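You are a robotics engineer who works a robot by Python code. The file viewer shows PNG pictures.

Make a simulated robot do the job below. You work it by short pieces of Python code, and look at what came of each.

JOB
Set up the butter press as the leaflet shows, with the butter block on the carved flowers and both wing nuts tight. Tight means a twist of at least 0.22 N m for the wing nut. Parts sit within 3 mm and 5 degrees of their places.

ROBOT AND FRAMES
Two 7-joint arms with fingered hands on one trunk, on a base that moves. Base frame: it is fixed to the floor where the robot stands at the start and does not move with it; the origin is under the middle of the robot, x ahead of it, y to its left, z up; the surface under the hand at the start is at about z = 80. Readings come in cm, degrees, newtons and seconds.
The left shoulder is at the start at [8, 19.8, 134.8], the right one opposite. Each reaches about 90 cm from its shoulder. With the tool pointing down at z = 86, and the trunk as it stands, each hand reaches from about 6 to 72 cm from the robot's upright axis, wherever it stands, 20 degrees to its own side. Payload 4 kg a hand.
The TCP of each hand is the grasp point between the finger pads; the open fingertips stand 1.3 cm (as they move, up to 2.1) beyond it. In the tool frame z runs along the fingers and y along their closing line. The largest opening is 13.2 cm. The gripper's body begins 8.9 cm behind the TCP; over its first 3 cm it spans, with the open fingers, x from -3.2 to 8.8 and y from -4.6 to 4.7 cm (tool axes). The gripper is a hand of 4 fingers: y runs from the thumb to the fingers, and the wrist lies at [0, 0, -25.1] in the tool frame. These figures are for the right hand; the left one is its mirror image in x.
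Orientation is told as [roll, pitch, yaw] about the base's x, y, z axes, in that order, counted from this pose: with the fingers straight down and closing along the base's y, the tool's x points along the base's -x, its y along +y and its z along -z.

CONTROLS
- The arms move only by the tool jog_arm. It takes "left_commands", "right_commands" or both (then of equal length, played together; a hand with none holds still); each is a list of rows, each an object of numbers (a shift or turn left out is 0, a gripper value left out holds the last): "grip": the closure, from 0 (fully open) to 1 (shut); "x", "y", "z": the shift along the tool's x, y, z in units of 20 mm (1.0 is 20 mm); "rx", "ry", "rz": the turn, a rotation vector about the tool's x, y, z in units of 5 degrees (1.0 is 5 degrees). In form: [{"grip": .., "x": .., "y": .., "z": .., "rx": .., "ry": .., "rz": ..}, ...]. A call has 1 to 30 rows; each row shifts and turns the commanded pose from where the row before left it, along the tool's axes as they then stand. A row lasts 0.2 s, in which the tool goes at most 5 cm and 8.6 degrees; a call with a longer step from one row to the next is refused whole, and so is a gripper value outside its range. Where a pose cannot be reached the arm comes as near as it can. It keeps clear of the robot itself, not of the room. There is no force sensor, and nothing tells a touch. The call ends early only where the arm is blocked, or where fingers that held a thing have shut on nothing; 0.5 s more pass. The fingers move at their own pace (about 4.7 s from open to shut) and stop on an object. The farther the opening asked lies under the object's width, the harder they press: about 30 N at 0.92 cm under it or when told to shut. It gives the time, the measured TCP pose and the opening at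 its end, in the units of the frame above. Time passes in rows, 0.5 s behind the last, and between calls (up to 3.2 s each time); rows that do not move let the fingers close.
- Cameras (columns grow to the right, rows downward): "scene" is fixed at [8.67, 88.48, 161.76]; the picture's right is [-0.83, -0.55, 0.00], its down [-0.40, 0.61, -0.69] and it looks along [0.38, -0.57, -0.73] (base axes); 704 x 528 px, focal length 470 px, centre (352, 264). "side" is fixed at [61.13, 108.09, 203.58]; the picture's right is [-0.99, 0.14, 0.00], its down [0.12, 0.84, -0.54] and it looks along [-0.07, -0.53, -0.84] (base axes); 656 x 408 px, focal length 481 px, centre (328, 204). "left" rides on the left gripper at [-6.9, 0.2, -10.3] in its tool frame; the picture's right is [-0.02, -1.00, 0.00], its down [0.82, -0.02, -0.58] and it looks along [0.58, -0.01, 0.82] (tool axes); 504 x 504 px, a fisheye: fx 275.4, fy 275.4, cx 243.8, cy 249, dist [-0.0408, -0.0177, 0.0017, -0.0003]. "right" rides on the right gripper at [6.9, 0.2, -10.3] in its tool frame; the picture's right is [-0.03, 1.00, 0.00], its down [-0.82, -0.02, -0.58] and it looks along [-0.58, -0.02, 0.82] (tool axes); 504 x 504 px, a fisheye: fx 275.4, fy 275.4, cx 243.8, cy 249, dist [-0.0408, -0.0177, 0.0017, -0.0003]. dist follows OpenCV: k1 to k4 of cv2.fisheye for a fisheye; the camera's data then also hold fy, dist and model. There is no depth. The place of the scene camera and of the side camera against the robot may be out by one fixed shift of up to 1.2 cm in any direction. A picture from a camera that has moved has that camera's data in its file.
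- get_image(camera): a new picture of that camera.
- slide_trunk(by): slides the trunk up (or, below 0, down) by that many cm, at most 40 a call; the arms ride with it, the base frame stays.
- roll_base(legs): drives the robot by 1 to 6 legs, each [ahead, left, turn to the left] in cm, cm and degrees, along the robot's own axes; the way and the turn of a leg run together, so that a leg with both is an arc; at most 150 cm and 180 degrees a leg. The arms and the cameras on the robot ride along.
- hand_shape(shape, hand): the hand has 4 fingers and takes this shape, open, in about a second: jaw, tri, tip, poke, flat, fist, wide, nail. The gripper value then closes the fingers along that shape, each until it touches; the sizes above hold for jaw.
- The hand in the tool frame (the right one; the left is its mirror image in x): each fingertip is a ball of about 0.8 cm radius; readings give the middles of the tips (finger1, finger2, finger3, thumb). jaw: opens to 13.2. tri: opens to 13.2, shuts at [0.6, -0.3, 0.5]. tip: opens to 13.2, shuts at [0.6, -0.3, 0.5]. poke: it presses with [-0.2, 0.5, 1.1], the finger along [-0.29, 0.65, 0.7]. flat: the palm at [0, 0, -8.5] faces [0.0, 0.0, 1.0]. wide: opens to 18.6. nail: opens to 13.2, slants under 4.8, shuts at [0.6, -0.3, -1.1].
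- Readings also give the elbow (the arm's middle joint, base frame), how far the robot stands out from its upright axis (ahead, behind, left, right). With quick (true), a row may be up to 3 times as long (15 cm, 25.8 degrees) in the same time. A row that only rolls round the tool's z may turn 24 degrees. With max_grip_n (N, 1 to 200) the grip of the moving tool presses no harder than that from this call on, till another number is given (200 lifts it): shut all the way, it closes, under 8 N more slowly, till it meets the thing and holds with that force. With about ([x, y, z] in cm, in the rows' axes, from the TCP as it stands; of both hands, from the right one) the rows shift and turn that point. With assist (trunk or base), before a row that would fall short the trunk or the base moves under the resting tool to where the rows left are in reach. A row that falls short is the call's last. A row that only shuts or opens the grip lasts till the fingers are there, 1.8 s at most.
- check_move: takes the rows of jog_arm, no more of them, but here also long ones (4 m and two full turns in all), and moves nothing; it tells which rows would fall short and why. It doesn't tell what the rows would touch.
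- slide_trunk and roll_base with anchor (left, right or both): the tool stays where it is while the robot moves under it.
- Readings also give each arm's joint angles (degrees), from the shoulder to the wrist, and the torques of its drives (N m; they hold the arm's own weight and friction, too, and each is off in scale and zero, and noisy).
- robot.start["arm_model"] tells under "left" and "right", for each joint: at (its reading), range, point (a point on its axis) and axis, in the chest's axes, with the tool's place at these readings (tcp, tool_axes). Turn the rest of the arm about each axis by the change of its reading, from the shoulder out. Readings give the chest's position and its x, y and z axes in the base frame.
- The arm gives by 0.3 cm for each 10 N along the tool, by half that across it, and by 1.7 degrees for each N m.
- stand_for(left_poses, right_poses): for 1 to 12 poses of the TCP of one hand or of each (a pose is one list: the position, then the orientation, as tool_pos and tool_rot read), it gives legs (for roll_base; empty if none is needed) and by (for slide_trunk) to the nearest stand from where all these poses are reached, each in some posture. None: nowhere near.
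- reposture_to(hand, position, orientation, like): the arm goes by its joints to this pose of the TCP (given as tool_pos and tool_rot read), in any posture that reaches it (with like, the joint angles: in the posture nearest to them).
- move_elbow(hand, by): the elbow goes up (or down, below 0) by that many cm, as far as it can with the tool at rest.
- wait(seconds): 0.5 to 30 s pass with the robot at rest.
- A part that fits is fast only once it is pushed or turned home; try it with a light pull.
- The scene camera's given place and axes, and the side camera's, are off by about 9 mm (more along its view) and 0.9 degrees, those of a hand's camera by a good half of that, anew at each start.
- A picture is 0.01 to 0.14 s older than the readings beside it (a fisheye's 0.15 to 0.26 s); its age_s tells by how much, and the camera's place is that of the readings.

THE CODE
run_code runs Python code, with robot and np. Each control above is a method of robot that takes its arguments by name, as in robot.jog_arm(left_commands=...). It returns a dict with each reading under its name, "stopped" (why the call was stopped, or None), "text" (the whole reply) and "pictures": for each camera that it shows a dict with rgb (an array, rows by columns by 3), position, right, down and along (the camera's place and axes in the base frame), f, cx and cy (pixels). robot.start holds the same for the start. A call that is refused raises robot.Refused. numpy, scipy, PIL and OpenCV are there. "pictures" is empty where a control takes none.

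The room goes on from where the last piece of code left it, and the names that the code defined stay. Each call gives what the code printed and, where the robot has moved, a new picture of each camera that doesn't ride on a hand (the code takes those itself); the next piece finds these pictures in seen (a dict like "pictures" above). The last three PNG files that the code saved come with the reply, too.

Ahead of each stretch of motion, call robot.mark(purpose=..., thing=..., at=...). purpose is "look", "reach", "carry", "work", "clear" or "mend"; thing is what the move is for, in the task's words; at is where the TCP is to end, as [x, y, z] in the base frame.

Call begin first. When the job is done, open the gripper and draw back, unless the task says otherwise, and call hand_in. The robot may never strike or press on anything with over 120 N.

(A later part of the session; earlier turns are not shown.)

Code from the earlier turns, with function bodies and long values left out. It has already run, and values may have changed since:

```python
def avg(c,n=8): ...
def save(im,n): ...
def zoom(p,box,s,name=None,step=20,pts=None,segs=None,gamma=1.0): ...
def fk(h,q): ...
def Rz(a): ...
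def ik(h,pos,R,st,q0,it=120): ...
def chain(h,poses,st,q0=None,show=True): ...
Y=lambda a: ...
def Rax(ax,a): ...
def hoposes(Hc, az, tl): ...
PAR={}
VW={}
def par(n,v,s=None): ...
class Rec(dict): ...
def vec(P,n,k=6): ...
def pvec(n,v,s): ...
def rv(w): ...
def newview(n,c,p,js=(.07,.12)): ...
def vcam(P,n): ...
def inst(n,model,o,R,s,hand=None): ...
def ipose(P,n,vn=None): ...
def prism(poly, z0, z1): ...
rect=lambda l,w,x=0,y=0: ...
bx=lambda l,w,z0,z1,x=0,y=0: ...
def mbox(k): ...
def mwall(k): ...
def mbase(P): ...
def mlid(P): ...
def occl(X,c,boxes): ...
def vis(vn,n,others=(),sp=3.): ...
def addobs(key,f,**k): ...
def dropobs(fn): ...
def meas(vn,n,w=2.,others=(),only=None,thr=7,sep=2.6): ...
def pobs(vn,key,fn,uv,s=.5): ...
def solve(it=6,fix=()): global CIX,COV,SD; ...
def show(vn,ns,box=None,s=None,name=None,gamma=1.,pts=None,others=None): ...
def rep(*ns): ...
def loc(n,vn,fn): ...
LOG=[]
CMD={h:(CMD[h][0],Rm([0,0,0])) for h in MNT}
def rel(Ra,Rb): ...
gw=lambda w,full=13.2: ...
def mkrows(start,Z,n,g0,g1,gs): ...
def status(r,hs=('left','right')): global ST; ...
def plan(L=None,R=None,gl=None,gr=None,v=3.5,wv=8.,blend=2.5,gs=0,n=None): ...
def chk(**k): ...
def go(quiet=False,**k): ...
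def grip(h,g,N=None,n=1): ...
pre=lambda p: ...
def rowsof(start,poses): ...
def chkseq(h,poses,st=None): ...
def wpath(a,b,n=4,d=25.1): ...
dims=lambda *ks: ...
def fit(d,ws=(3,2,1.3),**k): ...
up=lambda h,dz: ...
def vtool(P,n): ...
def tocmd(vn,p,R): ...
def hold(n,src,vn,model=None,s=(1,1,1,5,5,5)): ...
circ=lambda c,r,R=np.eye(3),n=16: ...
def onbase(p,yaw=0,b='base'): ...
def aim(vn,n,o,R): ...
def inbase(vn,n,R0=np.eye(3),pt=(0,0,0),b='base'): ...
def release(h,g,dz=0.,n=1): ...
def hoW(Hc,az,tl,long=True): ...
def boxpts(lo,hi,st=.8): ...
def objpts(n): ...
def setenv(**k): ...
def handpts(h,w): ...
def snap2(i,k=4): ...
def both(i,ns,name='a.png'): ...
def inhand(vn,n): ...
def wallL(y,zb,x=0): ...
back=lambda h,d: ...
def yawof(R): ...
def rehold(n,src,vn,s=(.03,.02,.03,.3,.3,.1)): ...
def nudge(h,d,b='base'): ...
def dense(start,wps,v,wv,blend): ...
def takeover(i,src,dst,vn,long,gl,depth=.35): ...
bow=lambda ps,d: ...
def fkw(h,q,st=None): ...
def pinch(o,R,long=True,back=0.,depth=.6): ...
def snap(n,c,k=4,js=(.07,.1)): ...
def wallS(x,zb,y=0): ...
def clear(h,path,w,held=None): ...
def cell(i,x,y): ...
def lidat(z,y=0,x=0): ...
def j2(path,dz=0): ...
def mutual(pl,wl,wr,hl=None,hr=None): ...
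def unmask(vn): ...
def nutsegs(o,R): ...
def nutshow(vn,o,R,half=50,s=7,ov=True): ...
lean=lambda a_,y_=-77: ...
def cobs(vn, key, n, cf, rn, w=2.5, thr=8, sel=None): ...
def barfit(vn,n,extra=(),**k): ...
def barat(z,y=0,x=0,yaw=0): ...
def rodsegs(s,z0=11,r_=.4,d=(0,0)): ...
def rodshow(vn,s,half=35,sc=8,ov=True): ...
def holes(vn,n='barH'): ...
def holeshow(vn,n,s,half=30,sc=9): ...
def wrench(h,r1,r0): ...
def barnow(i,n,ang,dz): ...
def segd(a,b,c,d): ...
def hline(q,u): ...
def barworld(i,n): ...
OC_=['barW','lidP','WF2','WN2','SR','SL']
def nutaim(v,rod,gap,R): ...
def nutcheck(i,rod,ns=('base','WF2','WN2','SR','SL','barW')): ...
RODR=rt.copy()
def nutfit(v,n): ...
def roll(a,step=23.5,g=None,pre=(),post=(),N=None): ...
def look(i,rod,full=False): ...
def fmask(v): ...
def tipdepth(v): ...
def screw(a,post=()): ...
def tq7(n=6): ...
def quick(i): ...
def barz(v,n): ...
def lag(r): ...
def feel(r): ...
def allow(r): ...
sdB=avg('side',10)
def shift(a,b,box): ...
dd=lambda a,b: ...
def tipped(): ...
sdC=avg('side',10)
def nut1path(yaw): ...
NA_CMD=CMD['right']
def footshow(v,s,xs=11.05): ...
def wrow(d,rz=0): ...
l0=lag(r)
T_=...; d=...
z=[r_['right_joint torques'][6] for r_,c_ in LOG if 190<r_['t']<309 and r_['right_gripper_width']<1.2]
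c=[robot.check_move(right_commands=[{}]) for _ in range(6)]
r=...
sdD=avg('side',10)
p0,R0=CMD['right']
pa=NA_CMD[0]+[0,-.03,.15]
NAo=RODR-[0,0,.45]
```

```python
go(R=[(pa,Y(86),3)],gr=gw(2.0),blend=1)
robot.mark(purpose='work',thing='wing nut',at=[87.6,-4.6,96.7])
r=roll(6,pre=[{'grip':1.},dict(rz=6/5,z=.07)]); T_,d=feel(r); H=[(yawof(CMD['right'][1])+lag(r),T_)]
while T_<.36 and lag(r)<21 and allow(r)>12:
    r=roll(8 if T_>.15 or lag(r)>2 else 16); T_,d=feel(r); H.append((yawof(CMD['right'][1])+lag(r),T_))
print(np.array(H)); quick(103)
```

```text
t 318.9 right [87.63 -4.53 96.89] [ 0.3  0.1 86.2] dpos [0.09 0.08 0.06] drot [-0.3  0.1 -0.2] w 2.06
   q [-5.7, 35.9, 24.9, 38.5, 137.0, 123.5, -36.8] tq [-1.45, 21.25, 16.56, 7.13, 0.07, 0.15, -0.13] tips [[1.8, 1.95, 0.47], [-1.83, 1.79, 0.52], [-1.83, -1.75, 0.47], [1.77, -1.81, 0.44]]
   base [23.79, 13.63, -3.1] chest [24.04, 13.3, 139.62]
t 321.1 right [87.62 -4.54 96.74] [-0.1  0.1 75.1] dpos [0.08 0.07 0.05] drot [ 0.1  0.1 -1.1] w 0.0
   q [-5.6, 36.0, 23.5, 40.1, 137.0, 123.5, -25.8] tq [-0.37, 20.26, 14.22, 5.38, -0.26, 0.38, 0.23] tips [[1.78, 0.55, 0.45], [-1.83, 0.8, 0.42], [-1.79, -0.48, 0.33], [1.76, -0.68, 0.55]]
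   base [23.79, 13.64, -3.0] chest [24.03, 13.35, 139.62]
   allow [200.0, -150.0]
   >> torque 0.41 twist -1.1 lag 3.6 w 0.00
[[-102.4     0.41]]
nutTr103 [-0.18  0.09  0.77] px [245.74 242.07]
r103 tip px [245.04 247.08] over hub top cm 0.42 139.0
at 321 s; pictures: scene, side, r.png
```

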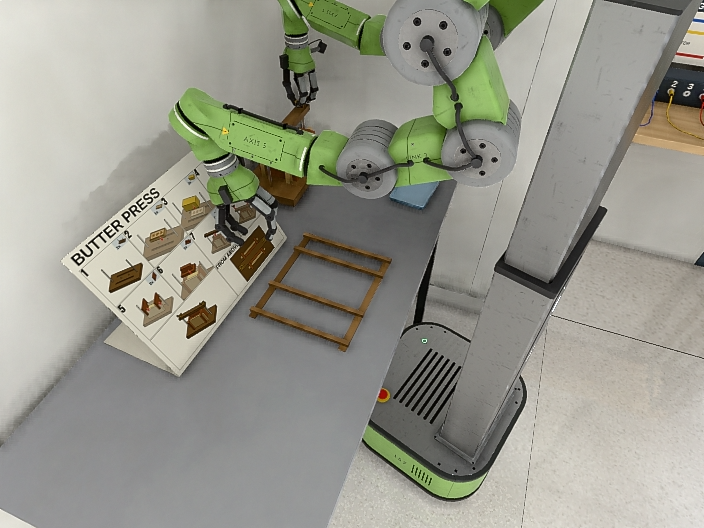

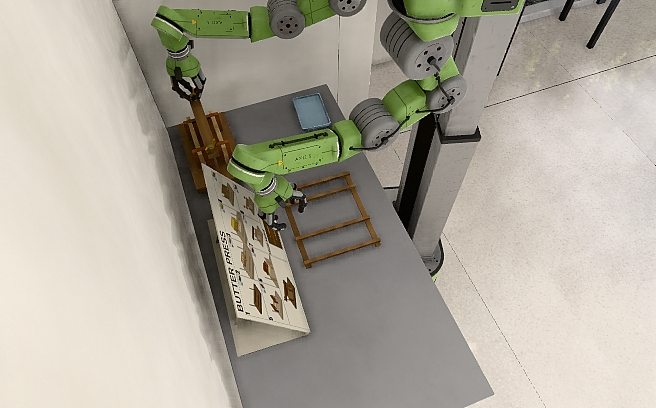

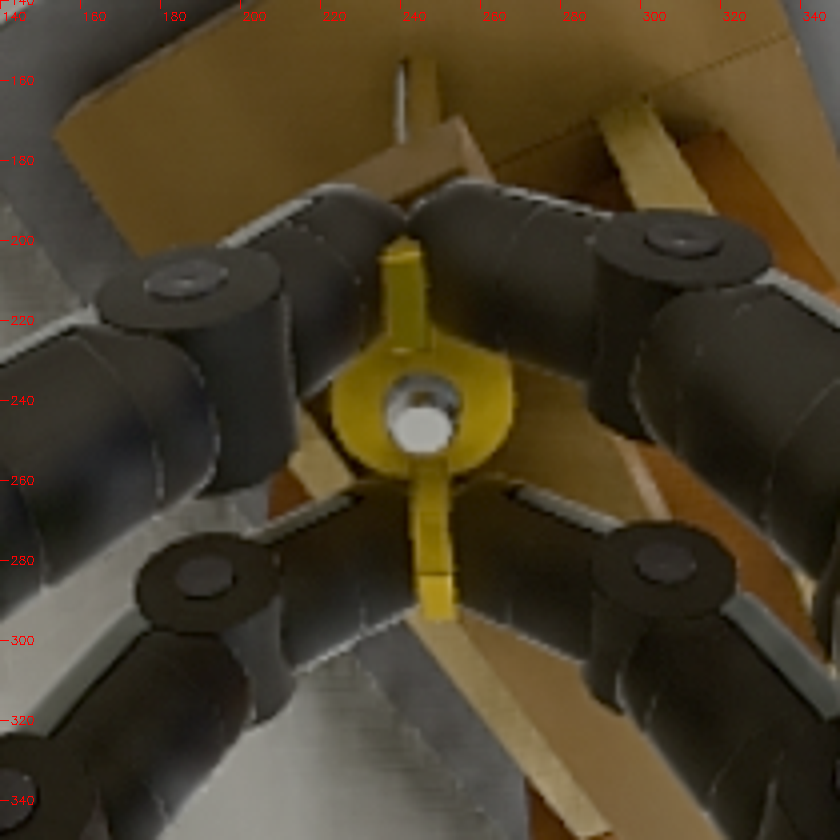

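```python
for _ in range(2): r=robot.wait(seconds=.5); status(r,['right']); feel(r)
sdE=avg('side',10); save(np.hstack([dd(sdC,sdE),zoom(sdE,(170,85,250,190),8,gamma=.7)]),'s.png')
for nm,box in(('bar end',(209,155,219,160)),('base corner',(219,110,230,122)),('base corner2',(175,120,183,132)),('base corner3',(192,182,203,196))): print(nm,shift(sdB,sdE,box))
```

```text
t 321.6 right [87.62 -4.54 96.73] [-0.1  0.  75.1] dpos [0.08 0.07 0.04] drot [ 0.1 -0.  -1.1] w 0.0
   q [-5.6, 36.0, 23.5, 40.0, 137.0, 123.5, -25.9] tq [-0.21, 19.47, 14.31, 5.18, -0.22, 0.39, 0.15] tips [[1.78, 0.55, 0.45], [-1.83, 0.8, 0.42], [-1.79, -0.48, 0.33], [1.76, -0.68, 0.55]]
   base [23.79, 13.64, -3.0] chest [24.03, 13.35, 139.62]
   >> torque 0.33 twist -1.1 lag 3.6 w 0.00
t 322.1 right [87.62 -4.54 96.73] [-0.1  0.  75.1] dpos [0.08 0.07 0.04] drot [ 0.1 -0.  -1.1] w 0.0
   q [-5.6, 36.0, 23.6, 40.1, 137.0, 123.6, -25.9] tq [-0.09, 19.39, 14.05, 5.02, -0.25, 0.43, 0.23] tips [[1.78, 0.55, 0.45], [-1.83, 0.8, 0.42], [-1.79, -0.48, 0.33], [1.76, -0.68, 0.55]]
   base [23.79, 13.64, -3.1] chest [24.04, 13.35, 139.62]
   >> torque 0.41 twist -1.1 lag 3.6 w 0.00
bar end [0.11 0.17]
base corner [ 0.02 -0.01]
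base corner2 [ 0.25 -0.01]
base corner3 [ 0.35 -0.09]
at 322 s; pictures: scene, side, s.png
```

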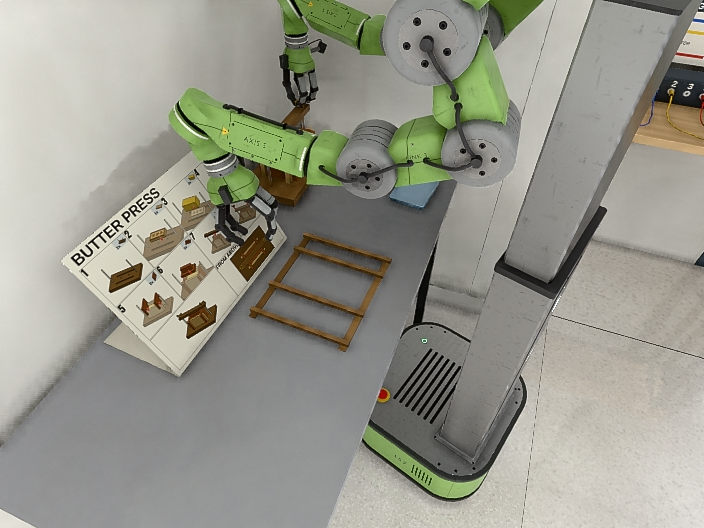

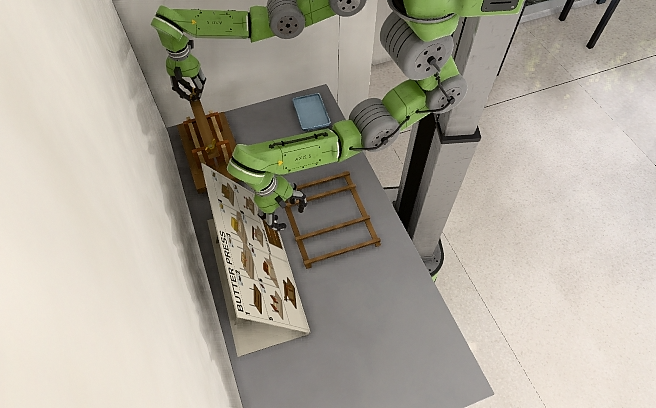

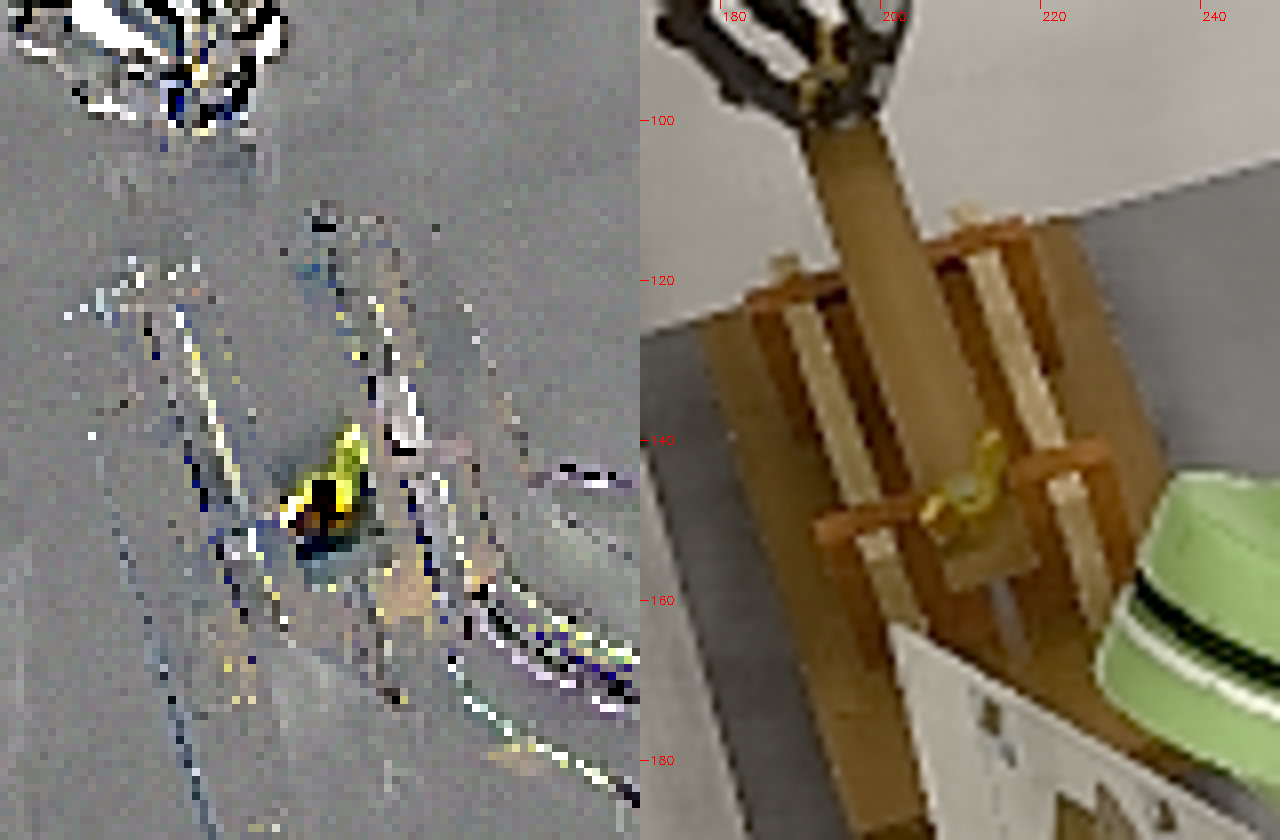

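```python
robot.mark(purpose='clear',thing='wing nut',at=[76,-14,102])
release('right',gw(3.2),.1)
p0,R0=CMD['right']
go(R=[(p0+[0,0,4.2],R0,3),(np.array([76,-14,102.]),Y(66))],gr=gw(6),gs=.4,blend=2)
snap('r104','right',8); v='r104'; q=vcam(PAR,v)
VW[v]['mask'][:]=0
for b in[(0,185,190,504),(295,180,504,504)]: VW[v]['mask'][b[1]:b[3],b[0]:b[2]]=1
pvec('v'+v,np.zeros(6),[.15]*3+[.2,.2,.6])
fit({v:['base','WF2','WN2','SR','SL','barW']},ws=(4,2,1.2),others=OC_,thr=4)
save(np.hstack([zoom(q,(120,150,380,410),3,gamma=.75),show(v,['base','WF2','WN2','SR','SL','barW','lidP'],(120,150,380,410),3,others=OC_,gamma=.75)]),'r.png')
sdF=avg('side',10); save(np.hstack([zoom(sdF,(170,75,250,195),7,gamma=.7),zoom(avg('scene',8),(140,200,290,350),5.6)]),'s.png')
```

```text
t 323.5 right [87.58 -4.53 96.74] [ 0.1  0.1 74.3] dpos [ 0.04  0.08 -0.05] drot [-0.1  0.1 -0.3] w 3.26
   q [-5.6, 36.0, 23.5, 40.1, 136.9, 123.7, -25.1] tq [-1.79, 22.06, 16.58, 6.22, 0.23, 0.1, -0.24] tips [[1.85, 2.34, 0.54], [-1.78, 2.37, 0.51], [-1.78, -2.28, 0.4], [1.81, -2.42, 0.48]]
   base [23.78, 13.63, -3.1] chest [24.02, 13.31, 139.62]
t 326.0 right [ 76.08 -14.01 102.21] [-0.1  0.1 66.4] dpos [ 0.08 -0.01  0.21] drot [ 0.1  0.1 -0.4] w 5.98
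   q [5.6, 0.5, 61.3, 52.6, 116.1, 152.3, -49.2] tq [-1.99, 15.44, 16.41, 6.06, 0.02, 0.26, -0.29] tips [[1.85, 3.79, 0.48], [-1.83, 3.71, 0.53], [-1.83, -3.76, 0.44], [1.9, -3.83, 0.52]]
   base [23.79, 13.64, -3.1] chest [23.92, 13.31, 139.61]
[(('r104', 'base'), 105, 0.34), (('r104', 'WF2'), 10, 0.3), (('r104', 'WN2'), 102, 0.24), (('r104', 'SR'), 68, 0.19), (('r104', 'SL'), 20, 0.22), (('r104', 'barW'), 122, 0.2)]
at 326 s; pictures: scene, side, r.png, s.png
```

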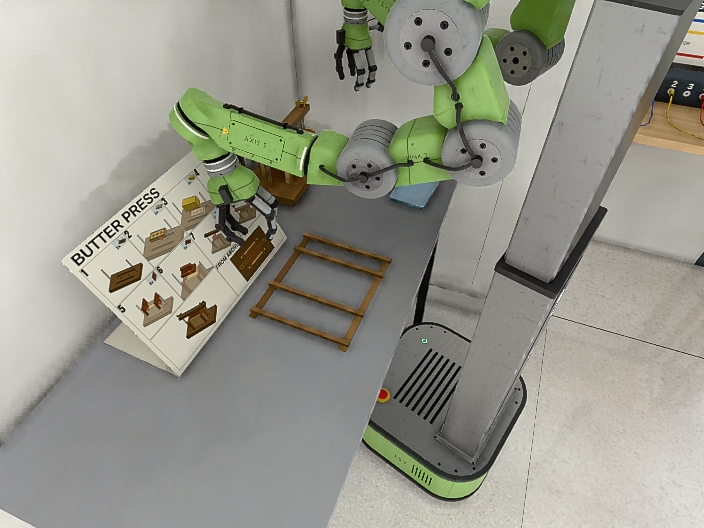

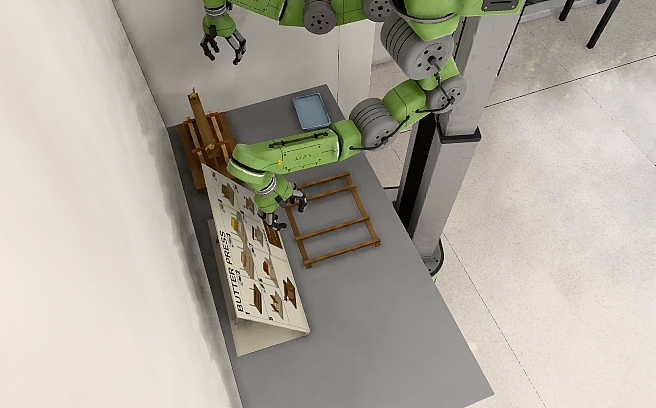

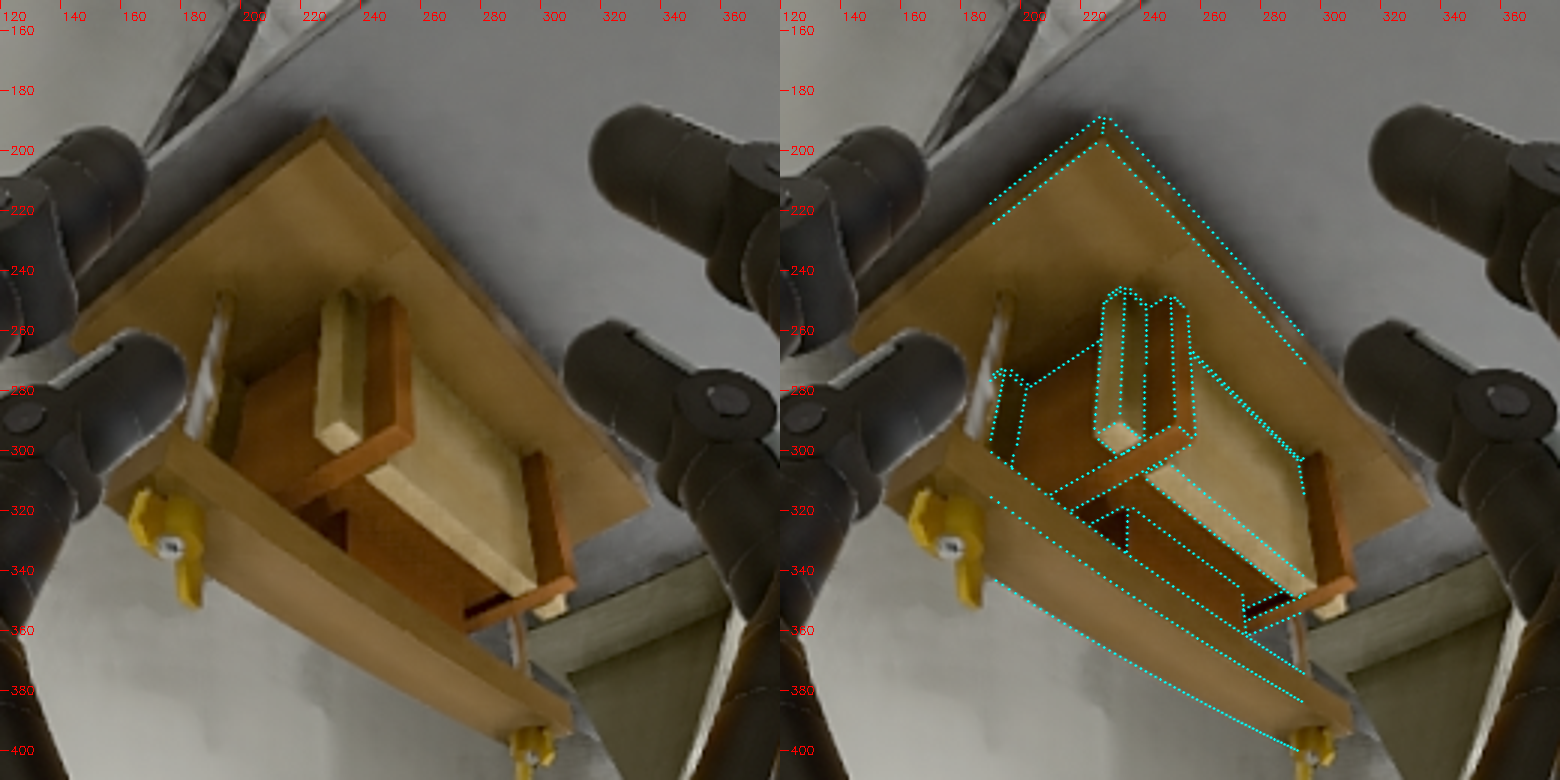

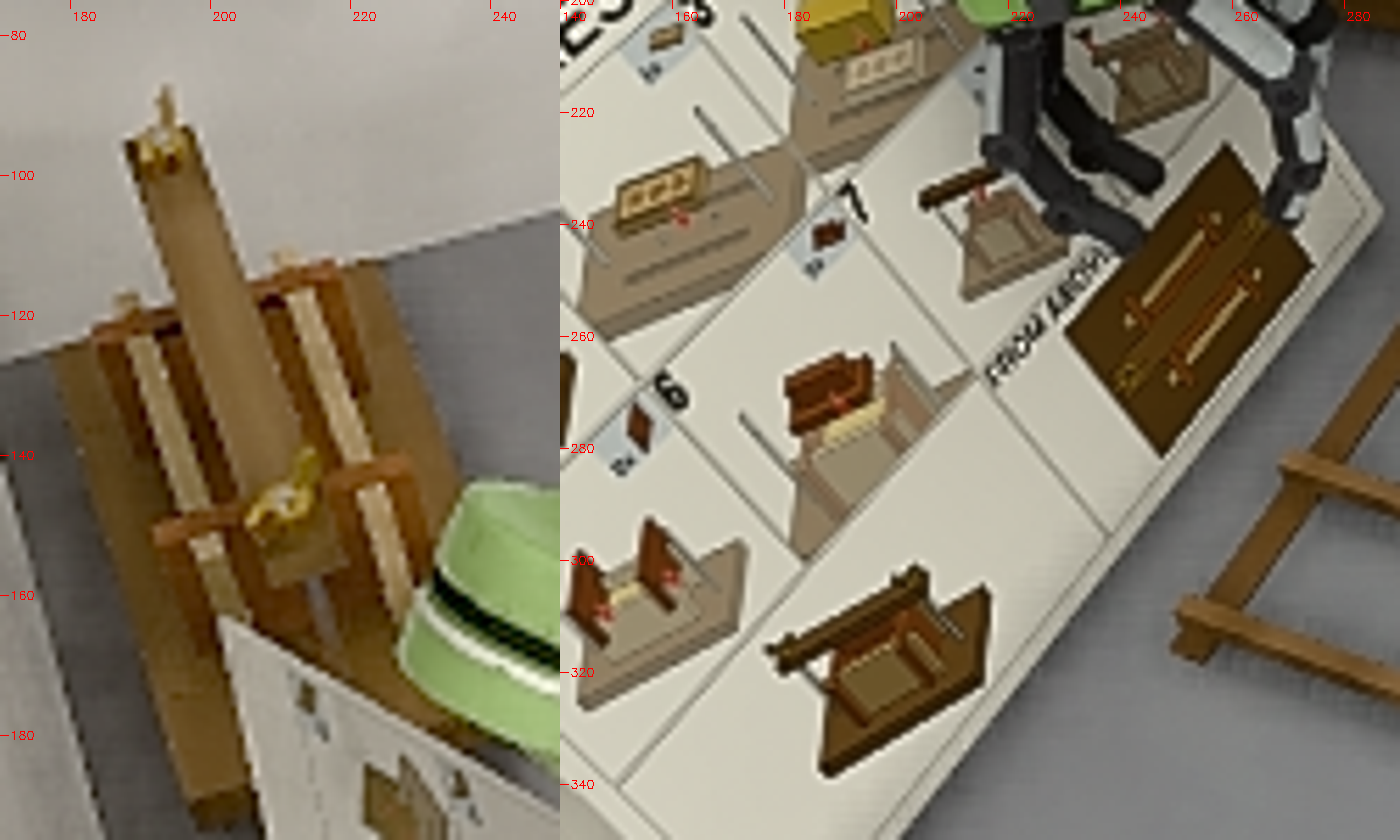

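Request:
hand_in()

```text
Handed in.
```

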